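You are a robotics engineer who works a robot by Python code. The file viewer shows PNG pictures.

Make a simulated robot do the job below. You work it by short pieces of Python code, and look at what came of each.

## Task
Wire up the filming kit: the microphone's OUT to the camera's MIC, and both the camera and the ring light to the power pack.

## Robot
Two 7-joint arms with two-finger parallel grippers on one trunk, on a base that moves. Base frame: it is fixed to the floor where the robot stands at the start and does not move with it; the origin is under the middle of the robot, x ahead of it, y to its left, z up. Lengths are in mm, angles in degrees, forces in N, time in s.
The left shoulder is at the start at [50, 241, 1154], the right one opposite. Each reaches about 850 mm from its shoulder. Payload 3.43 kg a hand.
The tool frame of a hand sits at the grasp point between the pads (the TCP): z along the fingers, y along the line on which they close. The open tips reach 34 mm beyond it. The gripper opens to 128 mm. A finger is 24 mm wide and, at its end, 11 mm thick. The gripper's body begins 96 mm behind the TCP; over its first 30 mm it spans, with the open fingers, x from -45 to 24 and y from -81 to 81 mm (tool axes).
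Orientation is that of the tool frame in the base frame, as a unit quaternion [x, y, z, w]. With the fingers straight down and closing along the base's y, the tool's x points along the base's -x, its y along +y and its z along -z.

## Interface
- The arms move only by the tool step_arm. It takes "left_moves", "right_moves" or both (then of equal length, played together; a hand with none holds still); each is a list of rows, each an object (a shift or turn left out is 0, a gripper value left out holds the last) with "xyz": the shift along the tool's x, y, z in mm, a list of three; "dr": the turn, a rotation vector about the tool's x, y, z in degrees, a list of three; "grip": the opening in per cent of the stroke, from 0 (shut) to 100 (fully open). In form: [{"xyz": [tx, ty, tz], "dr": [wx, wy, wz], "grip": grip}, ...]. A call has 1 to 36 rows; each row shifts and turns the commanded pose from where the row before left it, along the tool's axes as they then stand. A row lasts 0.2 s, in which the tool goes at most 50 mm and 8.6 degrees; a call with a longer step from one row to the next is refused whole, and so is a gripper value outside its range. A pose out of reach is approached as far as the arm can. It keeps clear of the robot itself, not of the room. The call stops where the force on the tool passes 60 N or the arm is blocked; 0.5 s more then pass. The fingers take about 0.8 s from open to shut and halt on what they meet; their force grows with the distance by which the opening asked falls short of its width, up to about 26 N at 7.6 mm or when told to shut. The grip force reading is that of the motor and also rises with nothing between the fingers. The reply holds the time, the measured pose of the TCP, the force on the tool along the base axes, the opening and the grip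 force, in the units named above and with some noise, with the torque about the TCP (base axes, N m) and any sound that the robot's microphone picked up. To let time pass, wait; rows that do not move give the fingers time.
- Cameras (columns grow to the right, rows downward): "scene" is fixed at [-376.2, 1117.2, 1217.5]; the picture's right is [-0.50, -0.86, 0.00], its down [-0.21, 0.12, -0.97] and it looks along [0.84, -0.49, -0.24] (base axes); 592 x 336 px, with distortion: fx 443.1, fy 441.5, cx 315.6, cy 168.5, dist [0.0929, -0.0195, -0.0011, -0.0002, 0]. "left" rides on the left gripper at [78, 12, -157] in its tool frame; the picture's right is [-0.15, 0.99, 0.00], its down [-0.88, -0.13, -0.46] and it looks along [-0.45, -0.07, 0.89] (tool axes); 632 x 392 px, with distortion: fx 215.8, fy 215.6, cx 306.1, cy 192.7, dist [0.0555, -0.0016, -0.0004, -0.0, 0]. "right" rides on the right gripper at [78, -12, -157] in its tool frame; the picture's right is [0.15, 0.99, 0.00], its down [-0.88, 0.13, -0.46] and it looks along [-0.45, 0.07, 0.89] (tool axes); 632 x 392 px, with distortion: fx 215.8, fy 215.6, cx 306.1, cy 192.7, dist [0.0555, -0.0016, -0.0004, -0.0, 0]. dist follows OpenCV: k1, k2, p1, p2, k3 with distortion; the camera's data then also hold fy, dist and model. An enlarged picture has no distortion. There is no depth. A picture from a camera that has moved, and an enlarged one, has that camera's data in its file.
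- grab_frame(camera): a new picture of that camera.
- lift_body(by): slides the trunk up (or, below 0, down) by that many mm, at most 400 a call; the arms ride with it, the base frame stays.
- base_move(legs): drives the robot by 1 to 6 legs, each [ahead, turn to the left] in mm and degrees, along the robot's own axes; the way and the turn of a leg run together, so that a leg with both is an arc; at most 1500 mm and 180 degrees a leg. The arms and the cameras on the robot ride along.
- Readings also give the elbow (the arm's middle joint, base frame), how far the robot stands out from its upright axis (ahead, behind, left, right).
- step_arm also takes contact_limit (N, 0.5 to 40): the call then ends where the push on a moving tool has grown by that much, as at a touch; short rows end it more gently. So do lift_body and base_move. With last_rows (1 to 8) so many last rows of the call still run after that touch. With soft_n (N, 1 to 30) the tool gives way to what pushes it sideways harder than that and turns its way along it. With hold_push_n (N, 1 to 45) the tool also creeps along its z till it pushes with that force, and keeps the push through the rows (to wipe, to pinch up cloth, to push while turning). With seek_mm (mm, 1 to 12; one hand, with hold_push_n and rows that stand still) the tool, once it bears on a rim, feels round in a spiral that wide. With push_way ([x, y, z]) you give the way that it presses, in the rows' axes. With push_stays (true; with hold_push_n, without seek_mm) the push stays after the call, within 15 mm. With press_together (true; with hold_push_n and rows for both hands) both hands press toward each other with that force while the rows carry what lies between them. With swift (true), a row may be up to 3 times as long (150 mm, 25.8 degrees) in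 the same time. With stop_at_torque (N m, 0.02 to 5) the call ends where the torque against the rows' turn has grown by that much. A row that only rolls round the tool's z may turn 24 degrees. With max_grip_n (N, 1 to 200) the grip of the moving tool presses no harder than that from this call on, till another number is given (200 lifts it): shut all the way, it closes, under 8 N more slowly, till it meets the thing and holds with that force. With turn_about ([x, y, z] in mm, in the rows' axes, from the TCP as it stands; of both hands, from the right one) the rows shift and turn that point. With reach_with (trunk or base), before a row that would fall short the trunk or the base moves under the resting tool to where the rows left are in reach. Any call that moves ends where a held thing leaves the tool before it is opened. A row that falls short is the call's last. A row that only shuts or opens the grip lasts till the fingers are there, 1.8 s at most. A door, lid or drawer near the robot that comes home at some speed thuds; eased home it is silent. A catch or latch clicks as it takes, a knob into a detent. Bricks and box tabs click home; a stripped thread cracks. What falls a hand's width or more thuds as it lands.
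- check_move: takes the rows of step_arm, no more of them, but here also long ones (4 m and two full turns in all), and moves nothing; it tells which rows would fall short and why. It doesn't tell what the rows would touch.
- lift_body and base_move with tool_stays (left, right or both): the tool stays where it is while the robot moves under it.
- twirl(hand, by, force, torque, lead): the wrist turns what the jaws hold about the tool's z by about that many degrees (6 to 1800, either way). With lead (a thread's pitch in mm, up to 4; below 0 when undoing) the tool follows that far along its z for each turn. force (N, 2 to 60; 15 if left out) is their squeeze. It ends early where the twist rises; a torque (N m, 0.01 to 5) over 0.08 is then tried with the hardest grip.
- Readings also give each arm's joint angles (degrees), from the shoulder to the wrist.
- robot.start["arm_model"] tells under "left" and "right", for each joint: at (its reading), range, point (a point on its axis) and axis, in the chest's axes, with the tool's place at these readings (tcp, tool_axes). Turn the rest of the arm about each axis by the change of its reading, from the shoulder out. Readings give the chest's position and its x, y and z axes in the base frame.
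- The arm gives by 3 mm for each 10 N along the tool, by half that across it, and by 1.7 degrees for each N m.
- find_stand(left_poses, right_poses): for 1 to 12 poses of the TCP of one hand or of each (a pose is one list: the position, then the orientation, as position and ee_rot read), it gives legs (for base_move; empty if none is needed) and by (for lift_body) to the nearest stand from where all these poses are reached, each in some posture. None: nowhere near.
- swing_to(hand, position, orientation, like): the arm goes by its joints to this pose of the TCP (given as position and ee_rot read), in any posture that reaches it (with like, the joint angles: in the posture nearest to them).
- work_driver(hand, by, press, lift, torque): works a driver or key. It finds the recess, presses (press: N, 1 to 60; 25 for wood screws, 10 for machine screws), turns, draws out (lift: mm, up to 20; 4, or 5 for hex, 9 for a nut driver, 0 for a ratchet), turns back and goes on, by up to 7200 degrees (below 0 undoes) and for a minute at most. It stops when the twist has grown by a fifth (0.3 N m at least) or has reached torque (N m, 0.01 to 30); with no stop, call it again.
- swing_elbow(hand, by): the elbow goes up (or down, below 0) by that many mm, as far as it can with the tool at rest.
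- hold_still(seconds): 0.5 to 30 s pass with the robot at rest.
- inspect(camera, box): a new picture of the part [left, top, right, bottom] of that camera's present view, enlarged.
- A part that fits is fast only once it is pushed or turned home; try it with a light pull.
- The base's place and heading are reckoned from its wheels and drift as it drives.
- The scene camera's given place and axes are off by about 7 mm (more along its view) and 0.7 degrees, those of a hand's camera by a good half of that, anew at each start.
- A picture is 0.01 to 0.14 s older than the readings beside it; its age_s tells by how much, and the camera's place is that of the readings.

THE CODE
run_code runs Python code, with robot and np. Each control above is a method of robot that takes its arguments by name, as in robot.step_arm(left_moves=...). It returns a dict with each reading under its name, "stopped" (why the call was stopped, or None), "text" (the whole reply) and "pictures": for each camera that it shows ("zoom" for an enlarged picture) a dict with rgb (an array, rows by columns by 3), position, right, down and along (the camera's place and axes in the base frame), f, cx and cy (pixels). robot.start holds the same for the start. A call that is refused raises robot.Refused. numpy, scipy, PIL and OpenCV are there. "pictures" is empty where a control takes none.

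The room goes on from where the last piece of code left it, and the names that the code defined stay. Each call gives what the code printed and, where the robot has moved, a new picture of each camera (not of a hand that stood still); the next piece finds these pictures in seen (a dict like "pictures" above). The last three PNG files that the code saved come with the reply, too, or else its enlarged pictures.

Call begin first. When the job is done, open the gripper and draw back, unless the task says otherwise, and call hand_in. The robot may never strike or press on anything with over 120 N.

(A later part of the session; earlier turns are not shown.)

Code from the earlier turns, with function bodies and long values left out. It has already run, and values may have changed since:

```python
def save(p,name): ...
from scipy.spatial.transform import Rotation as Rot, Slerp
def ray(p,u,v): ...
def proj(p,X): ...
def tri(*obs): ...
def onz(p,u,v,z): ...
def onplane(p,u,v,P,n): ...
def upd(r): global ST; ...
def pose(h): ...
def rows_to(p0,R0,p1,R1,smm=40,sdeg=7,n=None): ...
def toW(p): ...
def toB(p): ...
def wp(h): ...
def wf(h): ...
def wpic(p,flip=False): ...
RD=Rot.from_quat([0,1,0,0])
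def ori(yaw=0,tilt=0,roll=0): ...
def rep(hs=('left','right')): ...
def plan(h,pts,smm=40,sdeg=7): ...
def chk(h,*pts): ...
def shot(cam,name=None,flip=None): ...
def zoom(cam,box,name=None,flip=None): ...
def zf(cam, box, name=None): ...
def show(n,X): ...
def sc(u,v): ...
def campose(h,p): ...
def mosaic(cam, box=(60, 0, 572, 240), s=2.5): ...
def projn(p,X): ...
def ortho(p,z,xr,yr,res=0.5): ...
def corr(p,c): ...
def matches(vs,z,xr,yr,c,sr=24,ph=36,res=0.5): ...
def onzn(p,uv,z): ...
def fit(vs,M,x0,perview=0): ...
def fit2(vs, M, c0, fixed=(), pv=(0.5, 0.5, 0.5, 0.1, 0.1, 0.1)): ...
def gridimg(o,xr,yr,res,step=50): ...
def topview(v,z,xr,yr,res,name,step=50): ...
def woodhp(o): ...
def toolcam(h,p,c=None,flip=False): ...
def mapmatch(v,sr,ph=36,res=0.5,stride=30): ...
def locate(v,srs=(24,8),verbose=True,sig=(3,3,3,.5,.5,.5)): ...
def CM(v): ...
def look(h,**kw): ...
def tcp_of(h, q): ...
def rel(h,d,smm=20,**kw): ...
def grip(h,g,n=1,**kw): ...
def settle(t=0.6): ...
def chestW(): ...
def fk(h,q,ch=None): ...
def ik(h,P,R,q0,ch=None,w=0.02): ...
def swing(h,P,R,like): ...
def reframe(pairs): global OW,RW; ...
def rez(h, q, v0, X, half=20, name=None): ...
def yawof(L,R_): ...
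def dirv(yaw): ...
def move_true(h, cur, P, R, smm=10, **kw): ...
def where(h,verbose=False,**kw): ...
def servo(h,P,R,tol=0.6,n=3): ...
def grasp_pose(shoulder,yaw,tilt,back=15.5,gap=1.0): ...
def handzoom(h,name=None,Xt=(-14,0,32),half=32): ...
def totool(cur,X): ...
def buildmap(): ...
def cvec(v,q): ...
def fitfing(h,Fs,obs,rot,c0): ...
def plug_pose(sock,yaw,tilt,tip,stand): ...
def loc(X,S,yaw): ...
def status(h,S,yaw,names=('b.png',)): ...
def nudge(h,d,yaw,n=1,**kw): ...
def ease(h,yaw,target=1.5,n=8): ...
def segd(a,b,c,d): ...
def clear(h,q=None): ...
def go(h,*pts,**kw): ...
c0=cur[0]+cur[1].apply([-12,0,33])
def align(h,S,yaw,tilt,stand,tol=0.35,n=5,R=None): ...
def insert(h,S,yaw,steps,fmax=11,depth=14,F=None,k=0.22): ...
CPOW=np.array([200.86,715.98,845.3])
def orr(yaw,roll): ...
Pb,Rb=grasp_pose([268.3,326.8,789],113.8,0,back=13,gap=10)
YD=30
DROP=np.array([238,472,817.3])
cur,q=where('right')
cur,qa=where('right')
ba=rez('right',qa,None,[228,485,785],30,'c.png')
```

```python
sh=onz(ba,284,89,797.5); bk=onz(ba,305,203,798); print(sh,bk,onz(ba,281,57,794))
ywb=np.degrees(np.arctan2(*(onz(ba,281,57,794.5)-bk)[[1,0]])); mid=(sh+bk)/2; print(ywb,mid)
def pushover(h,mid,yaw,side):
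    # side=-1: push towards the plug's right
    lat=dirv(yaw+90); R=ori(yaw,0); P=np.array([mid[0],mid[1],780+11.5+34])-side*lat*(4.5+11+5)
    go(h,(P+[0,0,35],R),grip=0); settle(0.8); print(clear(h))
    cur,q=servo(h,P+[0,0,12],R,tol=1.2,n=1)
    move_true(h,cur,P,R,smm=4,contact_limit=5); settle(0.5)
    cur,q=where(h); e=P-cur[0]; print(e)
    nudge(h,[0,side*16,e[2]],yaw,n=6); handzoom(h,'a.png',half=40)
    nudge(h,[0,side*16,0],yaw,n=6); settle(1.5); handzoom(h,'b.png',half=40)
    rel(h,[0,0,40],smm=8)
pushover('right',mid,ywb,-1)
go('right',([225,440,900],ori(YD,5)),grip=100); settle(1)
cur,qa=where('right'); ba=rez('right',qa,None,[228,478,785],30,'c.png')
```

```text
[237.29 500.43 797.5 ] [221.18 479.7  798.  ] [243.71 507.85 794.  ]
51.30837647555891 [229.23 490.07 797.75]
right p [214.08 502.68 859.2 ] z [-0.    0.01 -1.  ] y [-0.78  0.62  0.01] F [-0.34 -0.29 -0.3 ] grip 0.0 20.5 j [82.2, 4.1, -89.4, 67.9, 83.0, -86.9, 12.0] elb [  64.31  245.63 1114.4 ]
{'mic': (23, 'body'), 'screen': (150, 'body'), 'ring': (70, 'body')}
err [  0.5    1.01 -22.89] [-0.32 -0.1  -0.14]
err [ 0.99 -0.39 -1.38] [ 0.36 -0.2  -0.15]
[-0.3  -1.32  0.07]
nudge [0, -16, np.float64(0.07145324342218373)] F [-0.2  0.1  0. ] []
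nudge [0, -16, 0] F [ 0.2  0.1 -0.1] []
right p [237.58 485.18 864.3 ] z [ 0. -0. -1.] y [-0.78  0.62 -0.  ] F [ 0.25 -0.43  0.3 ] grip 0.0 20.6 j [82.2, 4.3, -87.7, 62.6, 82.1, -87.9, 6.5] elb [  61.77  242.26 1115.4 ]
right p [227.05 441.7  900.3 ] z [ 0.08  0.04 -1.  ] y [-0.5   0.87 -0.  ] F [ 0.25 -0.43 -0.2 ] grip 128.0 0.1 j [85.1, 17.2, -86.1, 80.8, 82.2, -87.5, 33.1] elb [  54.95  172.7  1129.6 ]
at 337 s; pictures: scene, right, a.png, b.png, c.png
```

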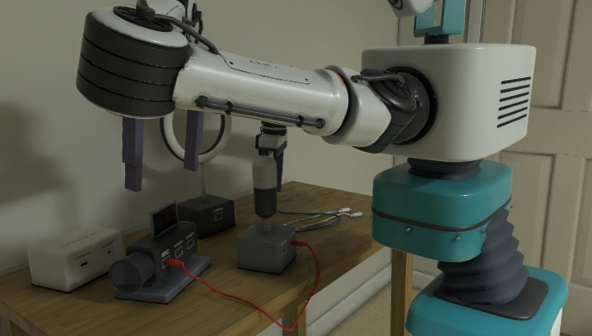

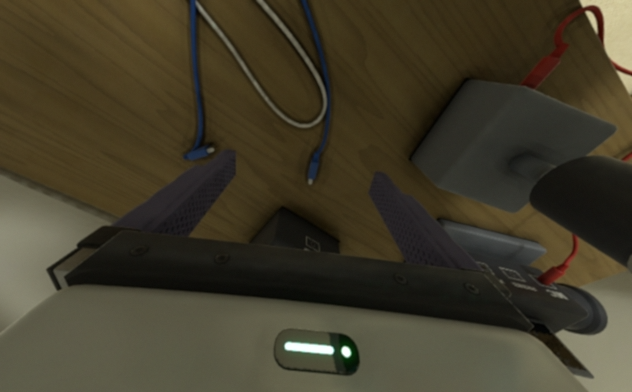

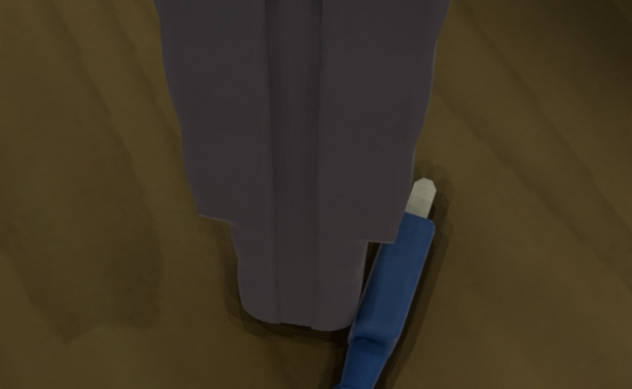

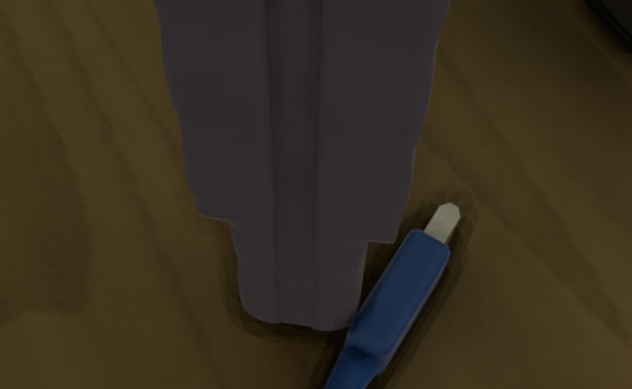

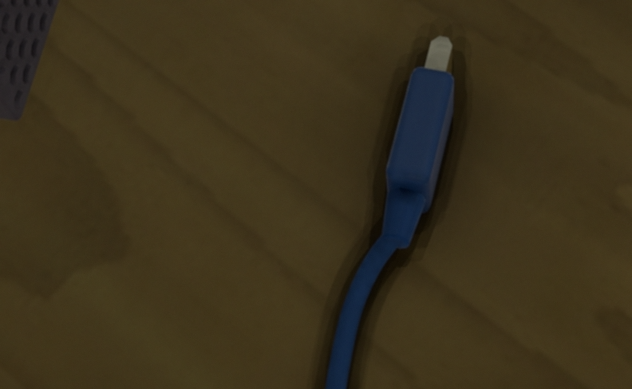

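```python
sh=onz(ba,433,70,797.5); bk=onz(ba,406,184,798); tp=onz(ba,442,37,794); print(sh,bk,tp)
ywb=np.degrees(np.arctan2(*(tp-bk)[[1,0]])); print(ywb)
Pb,Rb=grasp_pose(sh,ywb,0,back=-13,gap=2); print(Pb)
HO=np.array([235,465,900.]); YH=15
RH=orr(YH,90); PH_=HO-RH.apply([13,0,27])
print(PH_)
chk('right',(Pb+[0,0,40],Rb),(Pb,Rb),(Pb+[0,0,60],Rb),([250,450,900],orr(YH,45)),(PH_,RH))
q_,e=ik('right',PH_,RH,np.array([70,30,-70,70,130,-90,0.])); print(q_,e,clear('right',q_),fk('right',q_)[2][[3,5]])
go('right',(Pb+[0,0,40],Rb),grip=15); settle(); print(clear('right'))
cur,q=servo('right',Pb+[0,0,22],Rb,tol=1.0,n=2); z=rez('right',q,None,sh,30,'a.png')
```

```text
[260.15 472.97 797.5 ] [237.35 460.98 798.  ] [268.85 477.7  794.  ]
27.95224751009957
[271.63 479.06 816.  ]
[254.55 442.28 900.  ]
right every row is in reach
[  63.71    6.13  -58.3     7.86  142.54 -102.89  -22.84] 2.948196075044253 {'mic': (234, 'wrist'), 'screen': (345, 'wrist'), 'ring': (92, 'body')} [[  37.28  229.66 1025.01]
 [ 311.26  213.71  902.11]]
right p [272.35 477.2  854.3 ] z [-0.    0.01 -1.  ] y [-0.47  0.88  0.01] F [ 0.41 -0.07 -0.1 ] grip 19.4 0.1 j [81.8, 0.5, -87.4, 50.1, 82.2, -86.5, 21.2] elb [  62.33  262.04 1108.9 ]
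{'mic': (99, 'body'), 'screen': (161, 'body'), 'ring': (30, 'body')}
err [ -0.06   3.56 -17.11] [-0.23  0.11 -0.09]
err [ 0.89 -0.2  -0.52] [ 0.09 -0.32 -0.03]
err [ 0.58 -0.83  0.53] [ 0.18  0.36 -0.03]
at 341 s; pictures: scene, right, a.png
```

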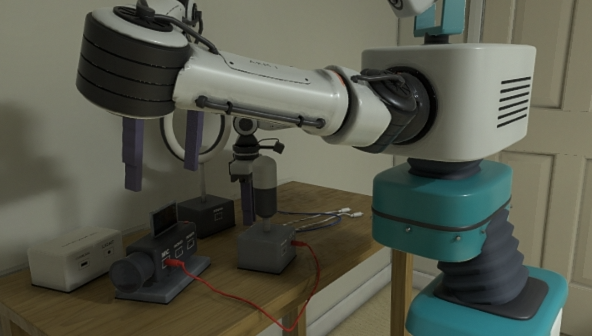

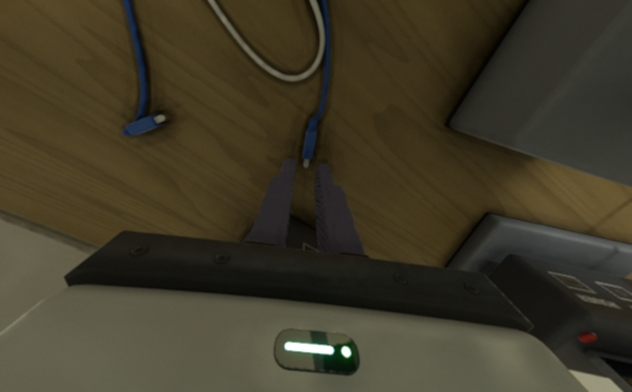

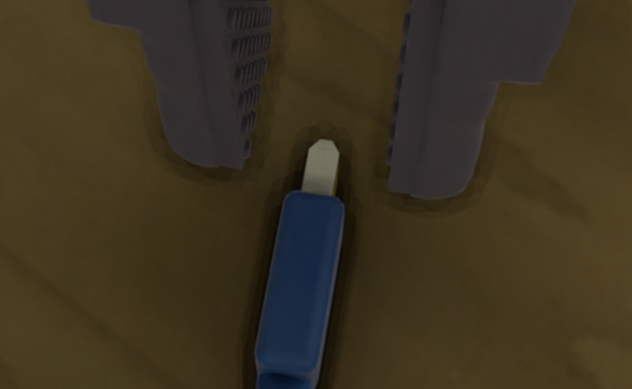

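```python
root,e=tri((z,319,192),(ba,436,70)); print(root,e); print(onz(z,314,194,797.7),onz(z,324,141,794),tri((z,324,141),(ba,442,37)))
sh=onz(z,314,194,797.7)
Pb,Rb=grasp_pose(sh,ywb,0,back=-13.2,gap=2); print(Pb)
move_true('right',cur,Pb+[0,0,2],Rb,smm=3,contact_limit=5); settle(0.5)
cur,q=servo('right',Pb,Rb,tol=0.6,n=2); z=rez('right',q,None,sh-[0,0,8],30,'a.png'); print(wf('right'))
```

```text
[261.99 473.63 794.14] [0.1, 0.1]
[260.38 473.28 797.7 ] [268.86 477.75 794.  ] (array([268.94, 477.79, 793.76]), [0.0, 0.0])
[272.04 479.47 816.  ]
err [ 1.59 -0.05 -1.8 ] [-0.22  0.07  0.01]
err [-0.01 -0.06  0.19] [ 0.08 -0.33 -0.  ]
[-0.26 -0.1  -1.  ]
at 345 s; pictures: scene, right, a.png
```

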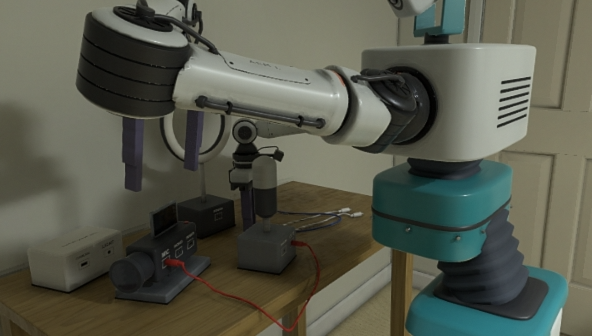

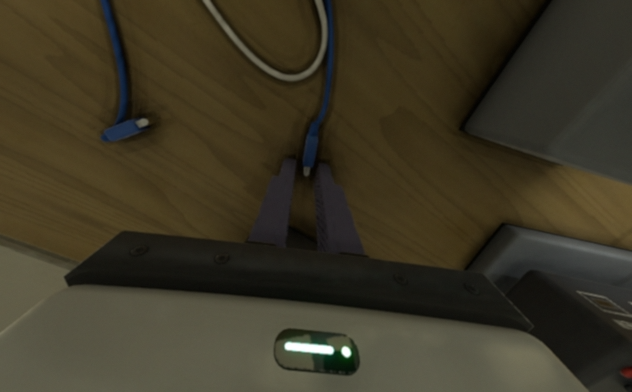

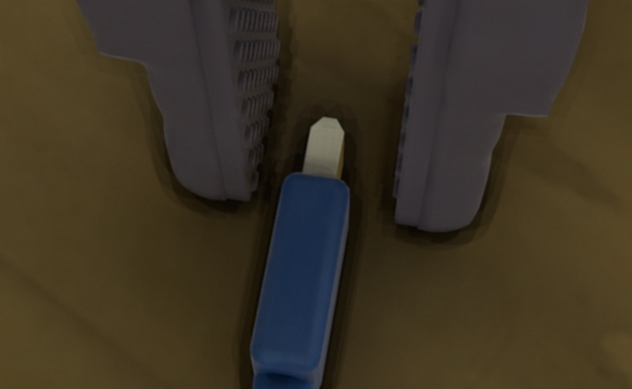

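```python
grip('right',0,4); HZ=handzoom('right','a.png',Xt=(18,0,27),half=30)
HO=np.array([200,455,900.]); YH=3
RH=orr(YH,90); PH_=HO-RH.apply([13.2,0,27])
q_,e=ik('right',PH_,RH,np.array([70,30,-70,70,130,-90,0.])); print(q_,e,clear('right',q_),fk('right',q_)[2][[3,5]])
path=[([255,470,870],ori(25,0)),([225,450,905],orr(10,40)),(PH_,RH)]
r=chk('right',*path)
if 'every row' in r['text']:
    go('right',*path,smm=15,sdeg=5); settle(1); print(clear('right'))
    HZ=handzoom('right','b.png',Xt=(18,0,27),half=30); curR,qR=where('right',True); print(curR[0]-PH_)
```

```text
right grip 3.3 25.5 None
[ 44.43  32.4  -55.17  63.99 147.73 -70.5  -11.46] 0.007314508694575702 {'mic': (220, 'wrist'), 'screen': (359, 'wrist'), 'ring': (146, 'body')} [[-48.78  94.26 967.77]
 [227.04 193.06 900.  ]]
right every row is in reach
right p [215.51 427.5  901.4 ] z [-0.04  1.    0.  ] y [-0. -0.  1.] F [-0.01  0.22 -0.8 ] grip 3.3 25.8 j [39.5, 28.8, -43.9, 64.0, 137.7, -73.5, -7.0] elb [-58.95 111.28 948.9 ]
{'mic': (219, 'wrist'), 'screen': (358, 'wrist'), 'ring': (145, 'body')}
locate n 165 med 0.041 dpos [-0.74 -4.32 -1.57] drot [-0.05  0.11 -0.12]
[ 1.   -3.75  0.71]
at 352 s; pictures: scene, right, a.png, b.png
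```

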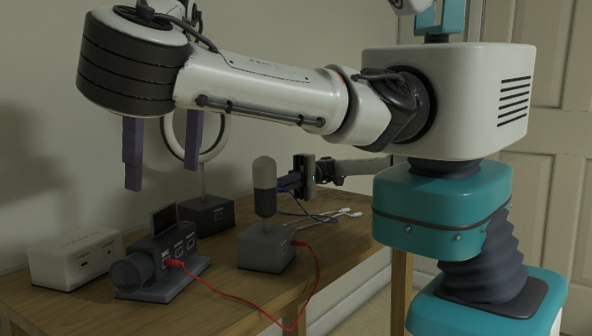

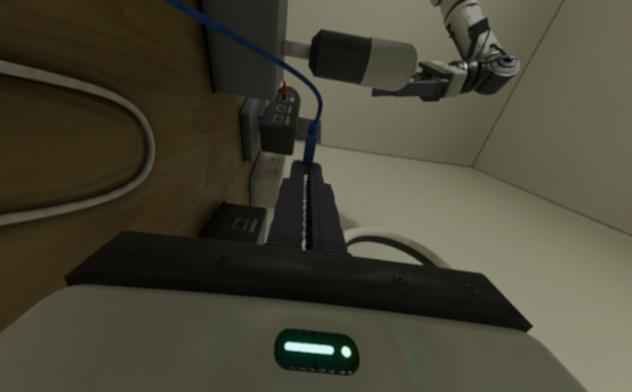

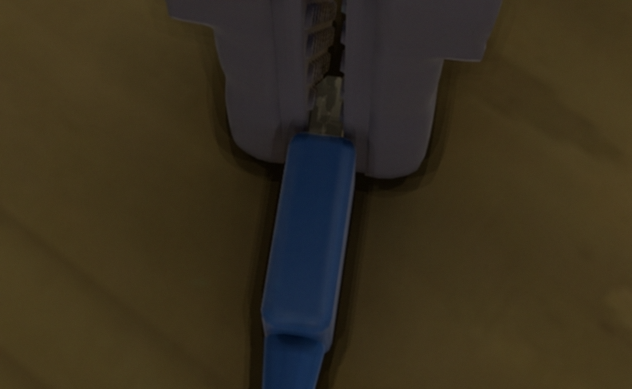

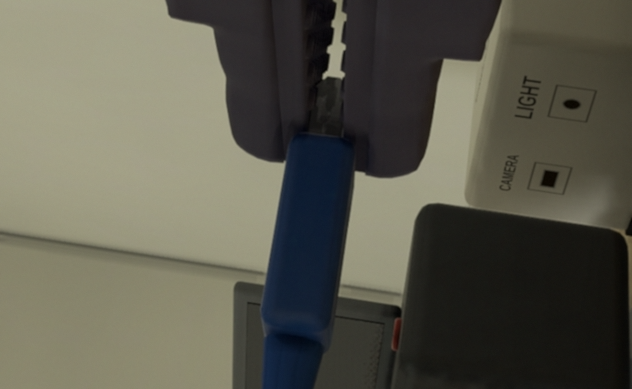

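```python
SHO=curR[0]+curR[1].apply([13.2,0,26.8]); axR=-curR[1].as_matrix()[:,0]; ywh=np.degrees(np.arctan2(axR[1],axR[0])); print(SHO,axR,ywh,curR[1].as_matrix()[:,2])
RL=ori(ywh,10); PL=SHO-dirv(ywh)*16-RL.apply([0,0,27]); print(PL)
path=[([110,800,1100],ori(10,10)),([PL[0],PL[1]+10,1100],RL),(PL+[0,5,60],RL)]
r=chk('left',*path)
if 'every row' in r['text']:
    go('left',*path[:2],grip=27,smm=30); print(clear('left'))
    go('left',path[2],smm=20); settle(); print(clear('left'))
    cur,q=where('left',True); print(cur[0]-PL); zl=rez('left',q,None,SHO-dirv(ywh)*10,32,'a.png')
    curR,qR=where('right'); zr=rez('right',qR,None,SHO-dirv(ywh)*10,32,'b.png')
```

```text
[201.18 451.14 900.69] [1.   0.05 0.  ] 2.6442586408088258 [-0.05  1.    0.  ]
[180.51 450.19 927.28]
left every row is in reach
left p [ 179.34  461.88 1101.  ] z [ 0.16  0.01 -0.99] y [-0.05  1.    0.01] F [-0.72  0.09  0.1 ] grip 34.6 0.0 j [121.6, 5.0, -99.3, 77.0, -67.1, 89.1, -107.3] elb [  26.92  733.54 1314.6 ]
{'mic': (171, 'body'), 'screen': (311, 'body'), 'ring': (163, 'wrist')}
left p [182.   453.12 987.3 ] z [ 0.17  0.   -0.98] y [-0.04  1.   -0.  ] F [0.51 0.43 0.  ] grip 34.6 0.0 j [112.8, 4.4, -106.3, 84.3, -75.4, 76.8, -100.6] elb [  45.67  730.05 1271.4 ]
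{'mic': (83, 'body'), 'screen': (239, 'body'), 'ring': (150, 'wrist')}
locate n 326 med 0.03 dpos [-1.16 -2.02 -1.23] drot [ 0.08 -0.   -0.05]
[ 1.76  0.09 59.86]
at 358 s; pictures: scene, left, a.png, b.png
```

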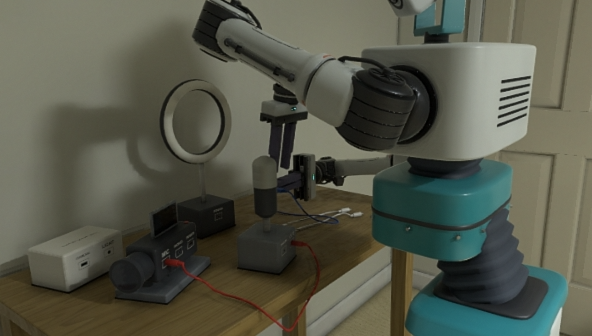

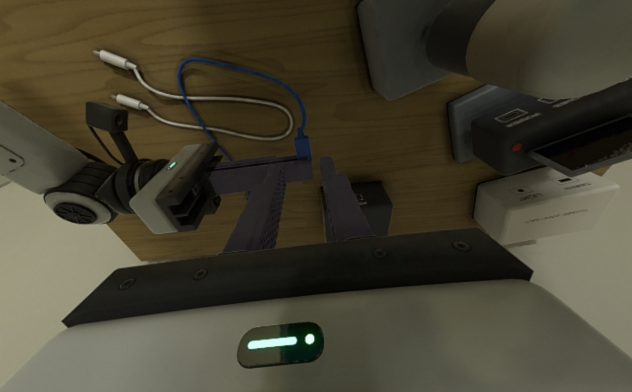

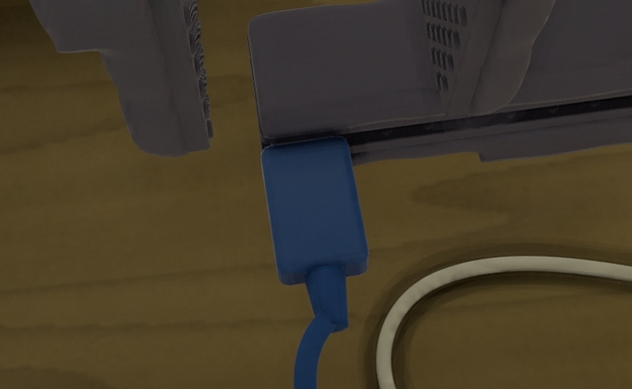

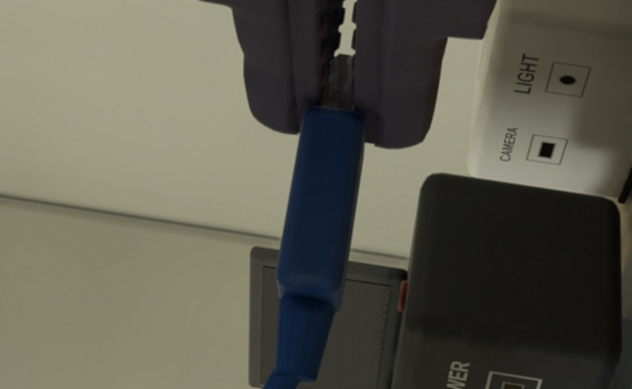

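```python
C=np.array([onz(zl,*uv,SHO[2]+4.3) for uv in [(261,149),(347,137),(278,275),(368,260)]]); print([loc(c_,SHO,ywh) for c_ in C])
print(tri((zl,347,137),(zr,303,107)), tri((zl,368,260),(zr,277,277)))
cur,q=servo('left',PL+[0,0,24],RL,tol=0.8,n=2)
move_true('left',cur,PL+[0,0,0.5],RL,smm=3,contact_limit=4); settle(0.5)
cur,q=where('left'); print(cur[0]-PL,wf('left'),wf('right'),clear('left')); zl=rez('left',q,None,SHO-dirv(ywh)*10,32,'a.png')
curR,qR=where('right'); zr=rez('right',qR,None,SHO-dirv(ywh)*10,32,'b.png'); print(curR[0]+curR[1].apply([13.2,0,26.8])-SHO)
```

```text
[array([-1.2 ,  9.19,  4.3 ]), array([-1.14, -7.1 ,  4.3 ]), array([-26.18,   9.24,   4.3 ]), array([-25.77,  -6.85,   4.3 ])]
(array([201.07, 443.86, 904.12]), [0.2, 0.2]) (array([177.07, 442.86, 903.41]), [0.6, 0.6])
err [ -1.77  -0.11 -35.87] [ 0.27 -0.06  0.05]
err [-0.3   0.02  1.79] [-0.04  0.3   0.04]
err [-0.53 -0.17 -0.76] [ 0.27 -0.1   0.04]
[-1.45  1.3   0.89] [0.3 0.2 0. ] [-0.26 -0.1   0.2 ] {'mic': (46, 'body'), 'screen': (208, 'body'), 'ring': (156, 'wrist')}
[ 0.16 -0.   -0.21]
at 363 s; pictures: scene, left, a.png, b.png
```

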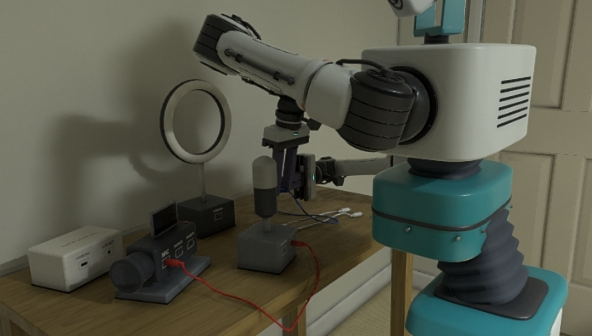

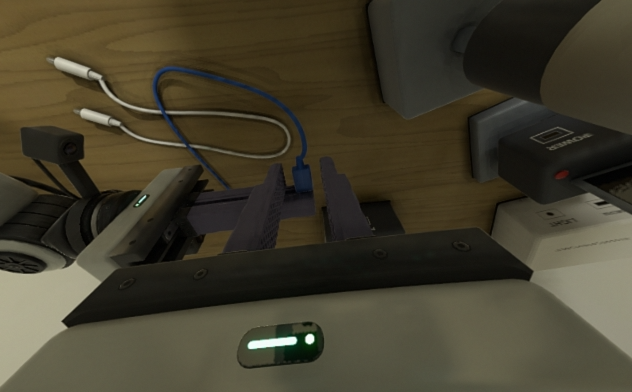

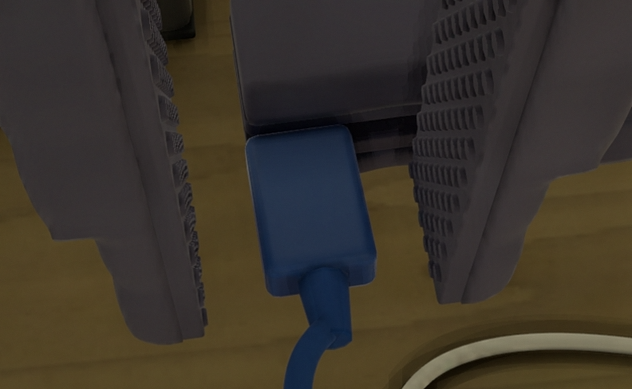

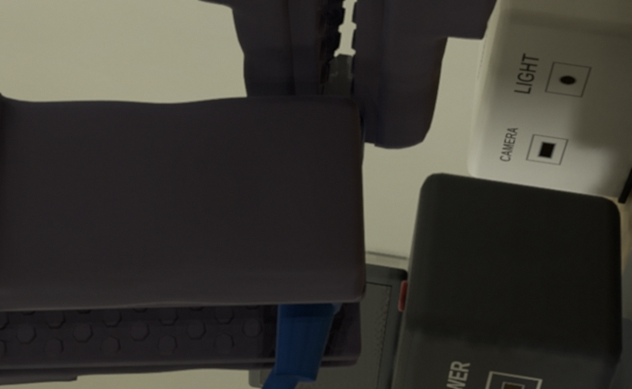

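```python
nudge('left',[0,0,-1.2],ywh)
grip('left',14,2); grip('left',0,4); print(wf('left'),wf('right'))
grip('right',20,2)
p,R=wp('right'); go('right',(p-R.apply([0,0,25]),R),([p[0]+55,p[1]-70,p[2]+10],orr(YH+8,88)),smm=10,grip=20); grip('right',100,1); settle(1)
cur,q=where('left'); c0=cur[0]+cur[1].apply([-15,0,30])
zl=rez('left',q,None,c0,28,'a.png'); curR,qR=where('right',True); zr=rez('right',qR,None,c0,24,'b.png')
```

```text
nudge [0, 0, -1.2] F [ 0.1  0.1 -0.2] []
left grip 18.4 0.0 None
left grip 15.7 25.6 None
[ 0.41  0.7  -1.3 ] [-0.43  0.51  0.3 ]
right grip 25.5 0.0 None
NOTE ['right hand out of reach, approached as far as the arm can: row 11 (row 11: joint 4 at its end (1 is at the shoulder); short by 8.0 mm and 1.0 degrees)']
right p [264.63 362.75 910.8 ] z [-0.17  0.98 -0.03] y [-0.01  0.03  1.  ] F [0.2  0.46 0.4 ] grip 25.5 0.0 j [65.4, 12.0, -48.2, 3.8, 132.9, -108.1, -23.9] elb [  39.77  193.59 1039.  ]
Traceback (most recent call last):
  File "code78", line 5, in <module>
    p,R=wp('right'); go('right',(p-R.apply([0,0,25]),R),([p[0]+55,p[1]-70,p[2]+10],orr(YH+8,88)),smm=10,grip=20); grip('right',100,1); settle(1)
                     ~~^^^^^^^^^^^^^^^^^^^^^^^^^^^^^^^^^^^^^^^^^^^^^^^^^^^^^^^^^^^^^^^^^^^^^^^^^^^^^^^^^^^^^^^^^
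  File "code56", line 5, in go
    if 'out of reach' in r['text'] or (r['stopped'] and 'contact_limit' not in kw): raise RuntimeError('move incomplete')
                                                                                    ^^^^^^^^^^^^^^^^^^^^^^^^^^^^^^^^^^^^^
RuntimeError: move incomplete
at 371 s; pictures: scene, right, left
```

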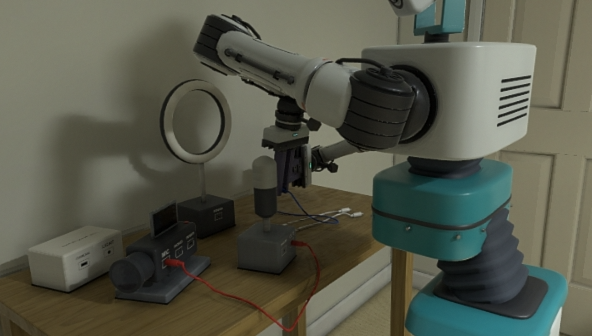

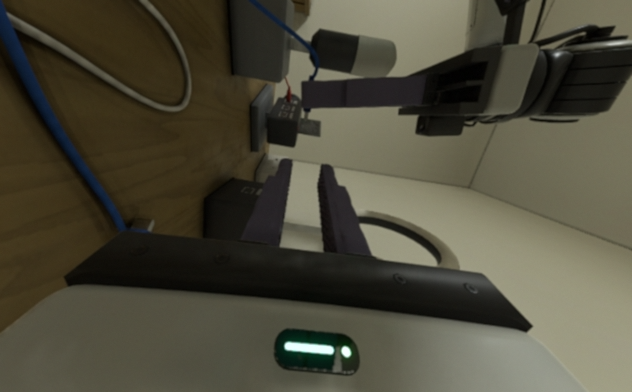

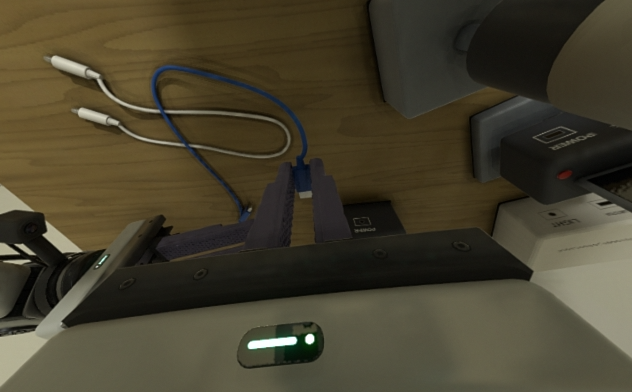

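```python
settle(1)
cur,q=where('left'); c0=cur[0]+cur[1].apply([-15,0,30])
zl=rez('left',q,None,c0,26,'a.png'); curR,qR=where('right',True); zr=rez('right',qR,None,c0,22,'b.png')
```

```text
locate n 197 med 0.036 dpos [-1.39 -3.44 -0.62] drot [-0.14  0.08 -0.06]
at 372 s; pictures: scene, a.png, b.png
```

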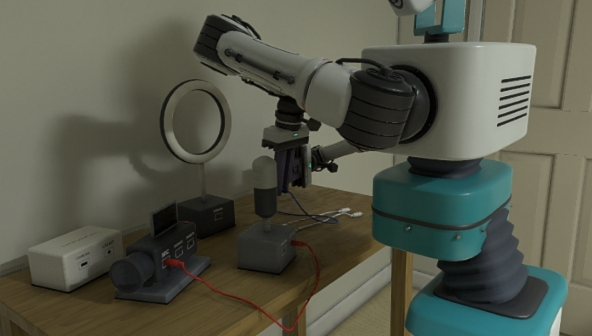

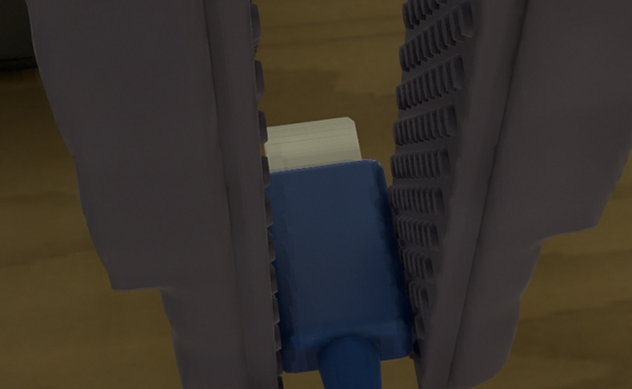

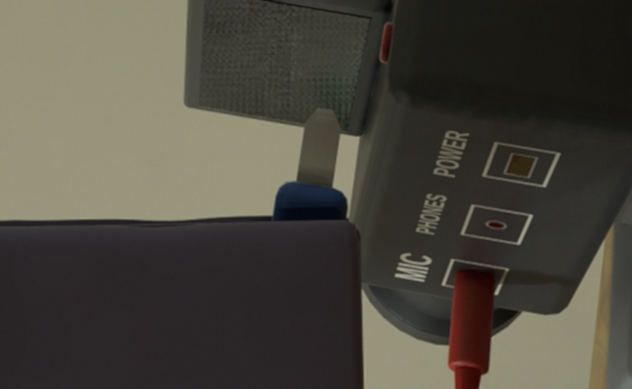

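```python
ny=cur[1].as_matrix()[:,1]
t_=totool(cur,onplane(zr,325,108,cur[0]-ny*5.3,ny)); r_=totool(cur,onplane(zr,315,186,cur[0]-ny*6,ny)); print(t_,r_,np.degrees(np.arctan2(t_[2]-r_[2],r_[0]-t_[0])))
X,e=tri((zl,349,117),(zr,319,108)); print(totool(cur,X),e)
X,e=tri((zl,355,123),(zr,306,124)); print(totool(cur,X),e)
TIP=np.array([t_[0],0,t_[2]])
YC=23.2; TB=10.0
P,R=plug_pose(CPOW,YC,TB,TIP,20); print(P)
q_,e=ik('left',P,R,np.array([112,50,-120,120,-95,72,-92.])); print(q_,clear('left',q_))
```

```text
[-25.38  -5.3   31.14] [-16.37  -6.    29.74] 8.860643904770779
[-25.33  -5.55  30.43] [0.1, 0.1]
[-23.47  -6.02  28.79] [0.1, 0.1]
[154.53 696.12 871.56]
[ 106.54   43.44 -120.12  113.98  -96.89   68.75  -85.83] {'mic': (16, 'body'), 'screen': (54, 'wrist'), 'ring': (168, 'body')}
at 372 s; pictures: none, as the robot has not moved
```

```python
go('right',([215,300,930],orr(5,60)),([170,200,980],ori(10,5)),grip=100)
P,R=plug_pose(CPOW,YC,TB,TIP,13)
path=[([188,455,1000],ori(3,10)),([215,560,1005],ori(10,10)),([195,680,1005],ori(23,10)),([P[0],P[1]+10,990],R)]
r=chk('left',*path,(P,R))
if 'every row' in r['text']:
    go('left',*path,smm=15); settle(); print(clear('left'))
    cur,q=where('left',True); print(loc(cur[0]+cur[1].apply(TIP),CPOW,YC))
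```

```text
right p [168.77 201.5  982.4 ] z [ 0.08  0.01 -1.  ] y [-0.17  0.98  0.  ] F [-0.71 -0.89  0.1 ] grip 127.5 0.1 j [79.7, 56.0, -65.8, 105.1, 85.5, -102.7, 36.8] elb [ -61.11   -0.88 1131.1 ]
left every row is in reach
left p [160.25 706.17 990.2 ] z [ 0.16  0.07 -0.98] y [-0.39  0.92  0.  ] F [-0.38 -1.14 -0.1 ] grip 15.7 26.5 j [120.4, 46.2, -115.3, 112.5, -81.6, 79.3, -94.6] elb [ -40.14  938.9  1266.2 ]
{'mic': (73, 'body'), 'screen': (136, 'wrist'), 'ring': (162, 'body')}
locate n 321 med 0.023 dpos [-0.57 -4.98 -1.52] drot [-0.09  0.08 -0.03]
[-13.91   2.59 117.25]
at 383 s; pictures: scene, right, left, 1357_zoom.png, 1358_zoom.png, 1359_zoom.png
```

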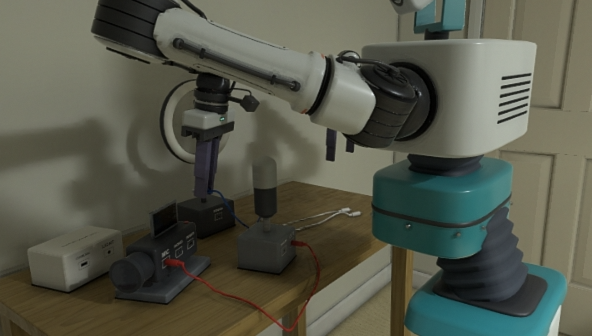

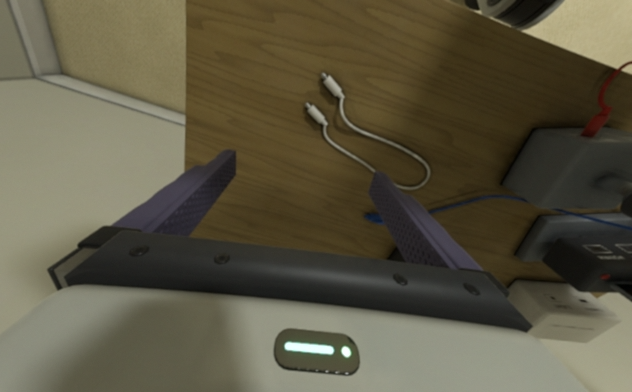

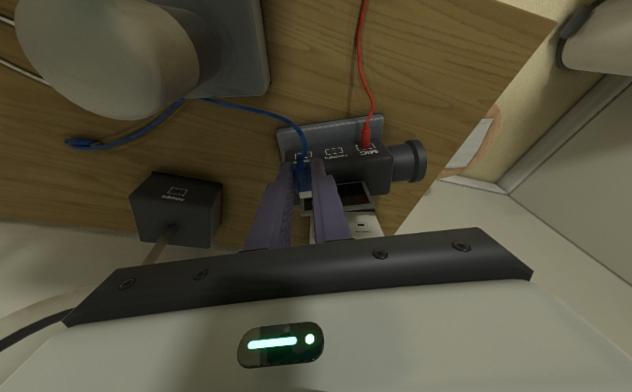

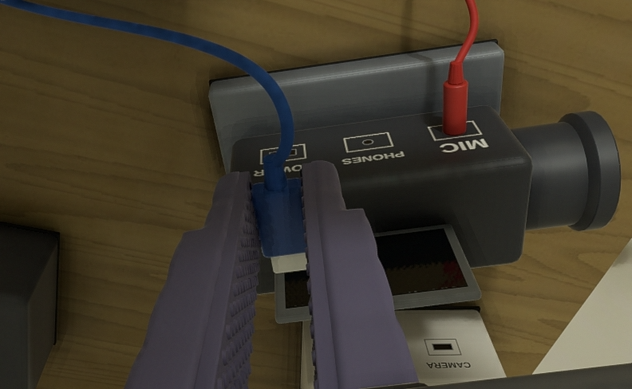

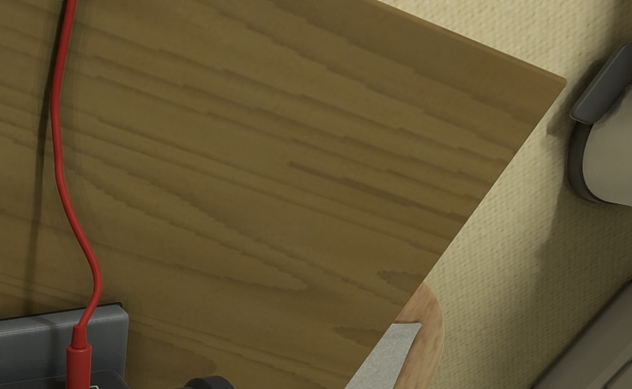

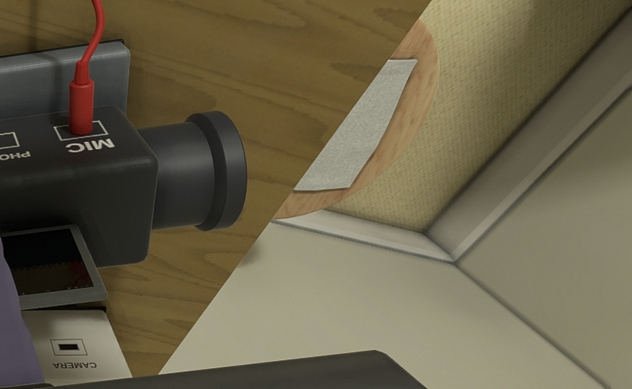

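```python
nudge('left',[1,0,-60],YC,n=8,contact_limit=4); print(clear('left'))
cur,q=where('left'); t=loc(cur[0]+cur[1].apply(TIP),CPOW,YC); print(t)
r=nudge('left',[-12-t[0],1-t[1],-t[2]+2],YC,n=10,contact_limit=4); print(clear('left'))
if not r['stopped']:
    cur,q=align('left',CPOW,YC,TB,3,tol=0.3)
z=rez('left',q,None,CPOW-dirv(YC)*10,24,'a.png'); print(projn(z,CPOW)[0],projn(z,cur[0]+cur[1].apply([-25.33,-5.55,30.43]))[0])
```

```text
nudge [1, 0, -60] F [-0.   0.1 -0.1] []
{'mic': (36, 'body'), 'screen': (84, 'wrist'), 'ring': (161, 'body')}
[-13.05   2.83  56.58]
nudge [np.float64(1.0507114981418404), np.float64(-1.8327160099587312), np.float64(-54.5810233894822)] F [ 0.2 -0.1  0.1] []
{'mic': (29, 'body'), 'screen': (46, 'wrist'), 'ring': (163, 'body')}
tip [-10.51   0.56   3.82] rot [ 0.09 -0.26  0.08]
nudge [ 7.51 -0.56 -3.82] F [-0.2  0.2 -0. ] []
tip [-2.96  0.3   0.17] rot [ 0.1  -0.26  0.1 ]
nudge [-0.03 -0.24 -0.14] F [-0.6 -0.  -0.3] []
tip [-3.87  0.08  0.18] rot [ 0.1  -0.26  0.09]
[306.27 127.34] [355.59 142.99]
at 392 s; pictures: scene, left, a.png
```

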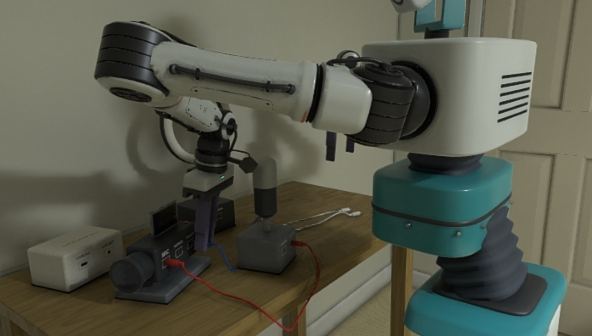

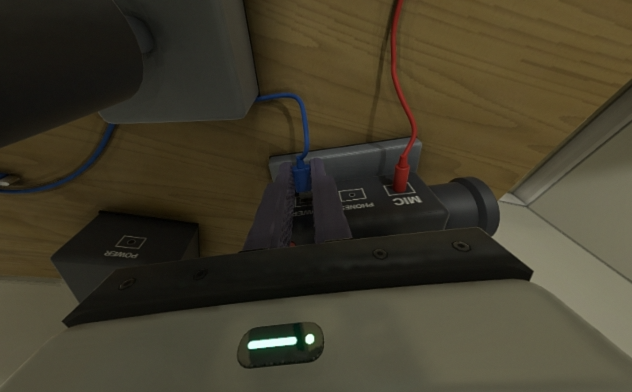

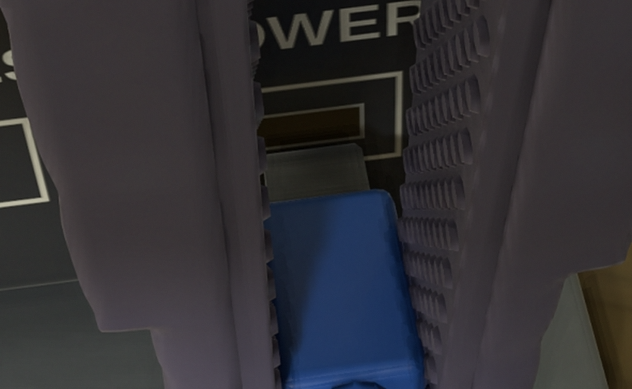

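```python
cur,q,z=insert('left',CPOW,YC,[3,2,2,2,2,2,2,1.5,1.5,1.5],depth=10)
```

```text
nudge [3, 0.0, 0.0] F [ 0.1  0.3 -0.1] []
   tip [-0.37  0.39 -0.01]
nudge [2, 0.06, -0.02] F [-1.2 -0.2  0.2] []
   tip [0.94 0.7  0.17]
nudge [2, -0.04, 0.04] F [-2.9 -0.8 -0. ] []
   tip [1.91 0.78 0.15]
nudge [2, -0.18, -0.0] F [-5.7 -0.   1. ] []
   tip [2.97 0.44 0.16]
nudge [2, -0.0, 0.22] F [-7.5  0.6  3.2] []
   tip [4.28 0.24 0.13]
nudge [2, 0.12, 0.71] F [-9.4  0.4  3.1] []
   tip [4.98 0.26 0.12]
nudge [2, 0.08, 0.69] F [-10.6  -0.7   1.1] []
   tip [5.47 0.26 0.13]
nudge [1.5, -0.16, 0.24] F [-8.3 -1.3  0.3] ['heard: snap']
   tip [8.9  0.24 0.08]
nudge [1.5, -0.29, 0.07] F [-9.2  0.5 -0.2] []
   tip [9.46 0.27 0.09]
nudge [1.5, 0.12, -0.05] F [-11.6   0.2  -0.2] []
   tip [9.59 0.22 0.07]
at 406 s; pictures: scene, left, a.png
```

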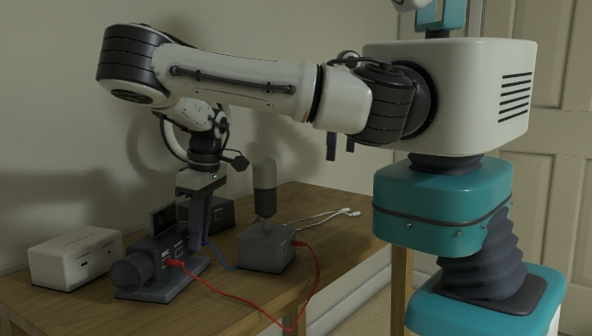

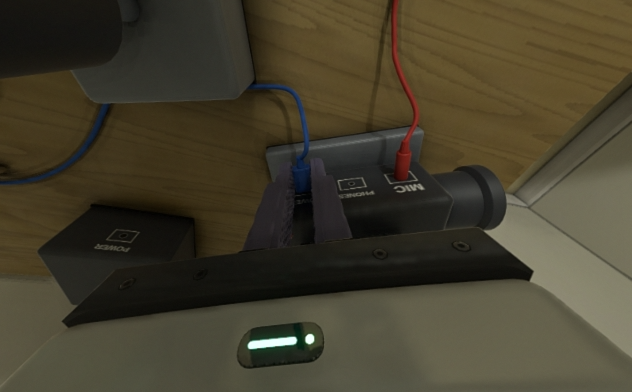

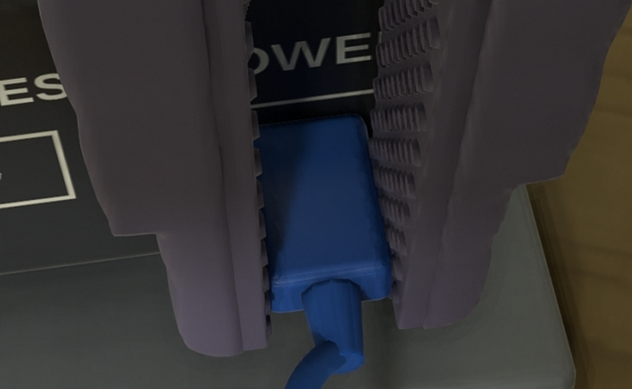

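```python
ease('left',YC,n=9); cur,q=where('left'); print(loc(cur[0]+cur[1].apply(TIP),CPOW,YC))
grip('left',23,2)
rel('left',[-3,0,45],smm=10); rel('left',[0,10,90],smm=20); grip('left',100,1); settle()
cur,q=where('left',True); rez('left',q,None,CPOW-dirv(YC)*15,30,'a.png')
go('right',([230,330,920],ori(25,5))); settle()
curR,qa=where('right',True); topview(qa,784,(80,400),(180,720),0.5,'b.png')
```

```text
nudge [-1.3, 0, 0] F [-10.    0.6  -0.5] []
nudge [-1.3, 0, 0] F [-5.2 -0.3 -1. ] []
nudge [-1.3, 0, 0] F [-3.1 -1.3 -1.5] []
nudge [-1.3, 0, 0] F [-2.3 -0.9 -2.5] []
nudge [-1.3, 0, 0] F [ 1.9 -2.1 -3.4] []
[9.67 0.2  0.17]
left grip 29.9 0.0 None
left p [178.01 713.55 918.3 ] z [ 0.15  0.07 -0.99] y [-0.4   0.92  0.  ] F [-0.13 -0.05  0.3 ] grip 29.9 0.0 j [111.3, 45.5, -117.6, 109.4, -89.7, 73.0, -94.8] elb [ -22.31  937.33 1229.  ]
left p [ 176.69  722.39 1008.4 ] z [ 0.15  0.07 -0.99] y [-0.39  0.92 -0.  ] F [-0.33  0.25 -0.2 ] grip 29.9 0.1 j [120.9, 47.4, -112.8, 107.7, -79.9, 82.9, -100.2] elb [ -46.11  943.75 1262.1 ]
left grip 127.6 0.0 None
locate n 341 med 0.025 dpos [ 0.35 -5.22 -3.07] drot [ 0.   -0.05  0.04]
right p [228.02 331.24 917.4 ] z [ 0.08  0.04 -1.  ] y [-0.43  0.9   0.  ] F [-0.07  0.35 -0.8 ] grip 127.5 0.1 j [77.3, 32.4, -72.6, 89.4, 76.8, -96.0, 28.1] elb [  22.01   96.3  1103.8 ]
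locate n 310 med 0.027 dpos [-0.51 -0.93 -0.64] drot [ 0.03 -0.05 -0.02]
at 420 s; pictures: scene, right, left, a.png, b.png
```

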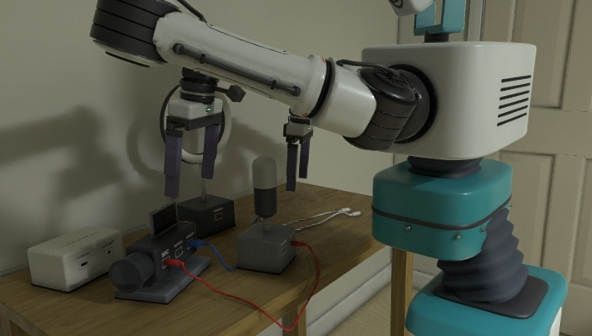

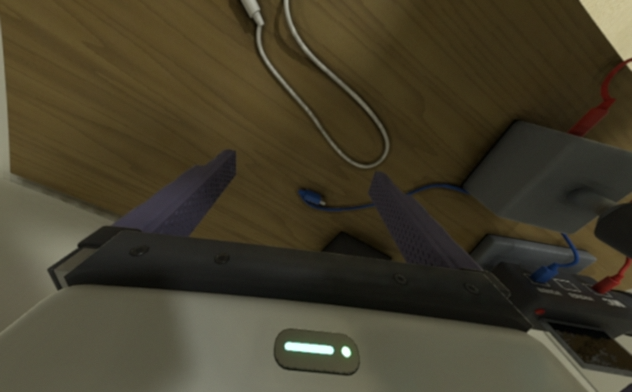

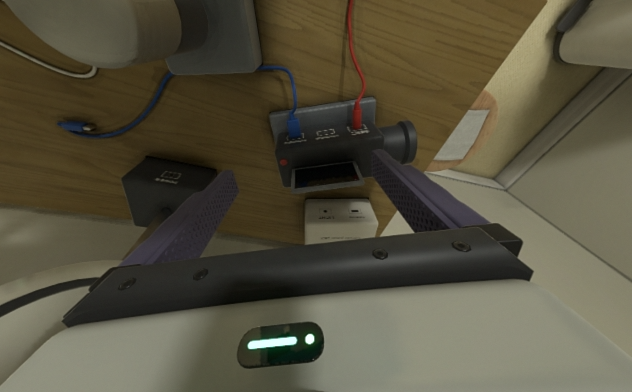

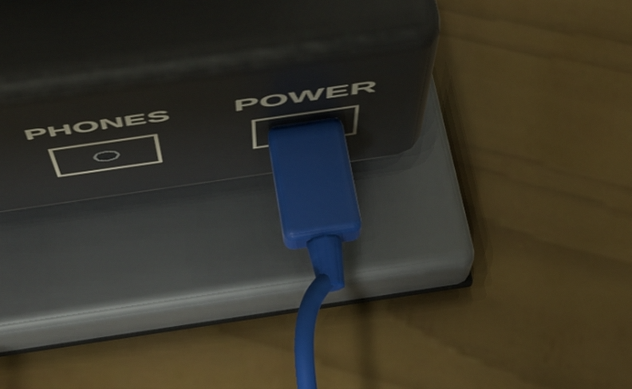

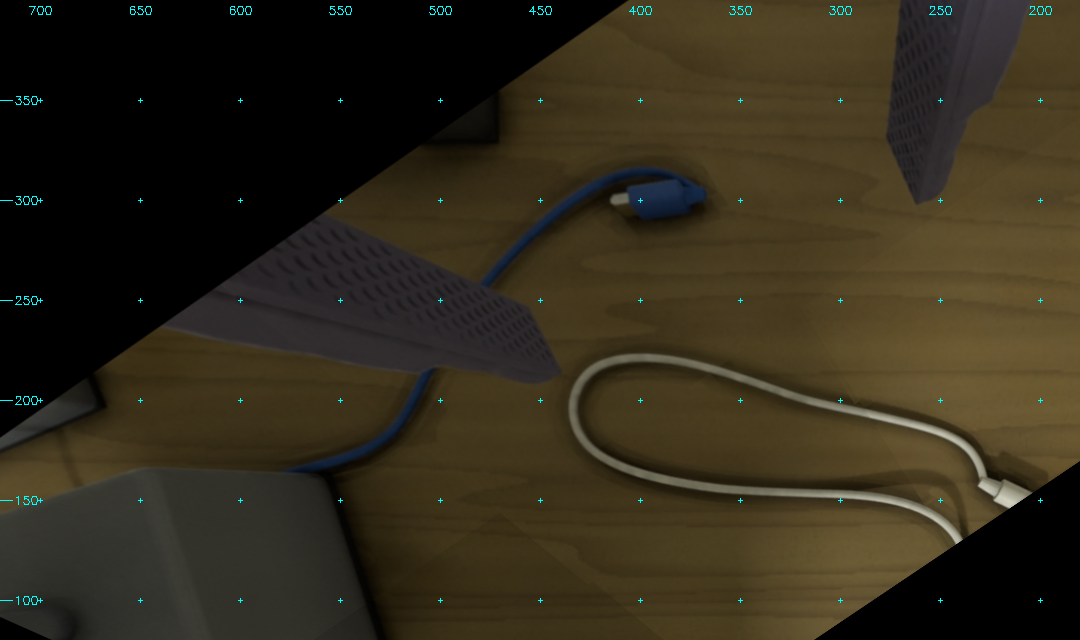

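```python
za=rez('right',qa,None,[295,392,789],26,'a.png')
go('right',([270,330,890],ori(70,15)),grip=100); settle(); print(clear('right'))
curR,qb=where('right',True); zb=rez('right',qb,None,[295,392,789],26,'b.png')
```

```text
right p [272.14 330.57 889.7 ] z [ 0.09  0.24 -0.97] y [-0.94  0.34  0.  ] F [ 0.06 -1.12 -0.2 ] grip 127.5 0.1 j [73.3, 33.1, -70.0, 78.1, 81.1, -84.5, -28.7] elb [  15.5    95.83 1084.3 ]
{'mic': (217, 'body'), 'screen': (358, 'body'), 'ring': (100, 'body')}
locate n 272 med 0.026 dpos [-1.87 -1.05  1.2 ] drot [ 0.    0.05 -0.09]
at 422 s; pictures: scene, right, a.png, b.png
```

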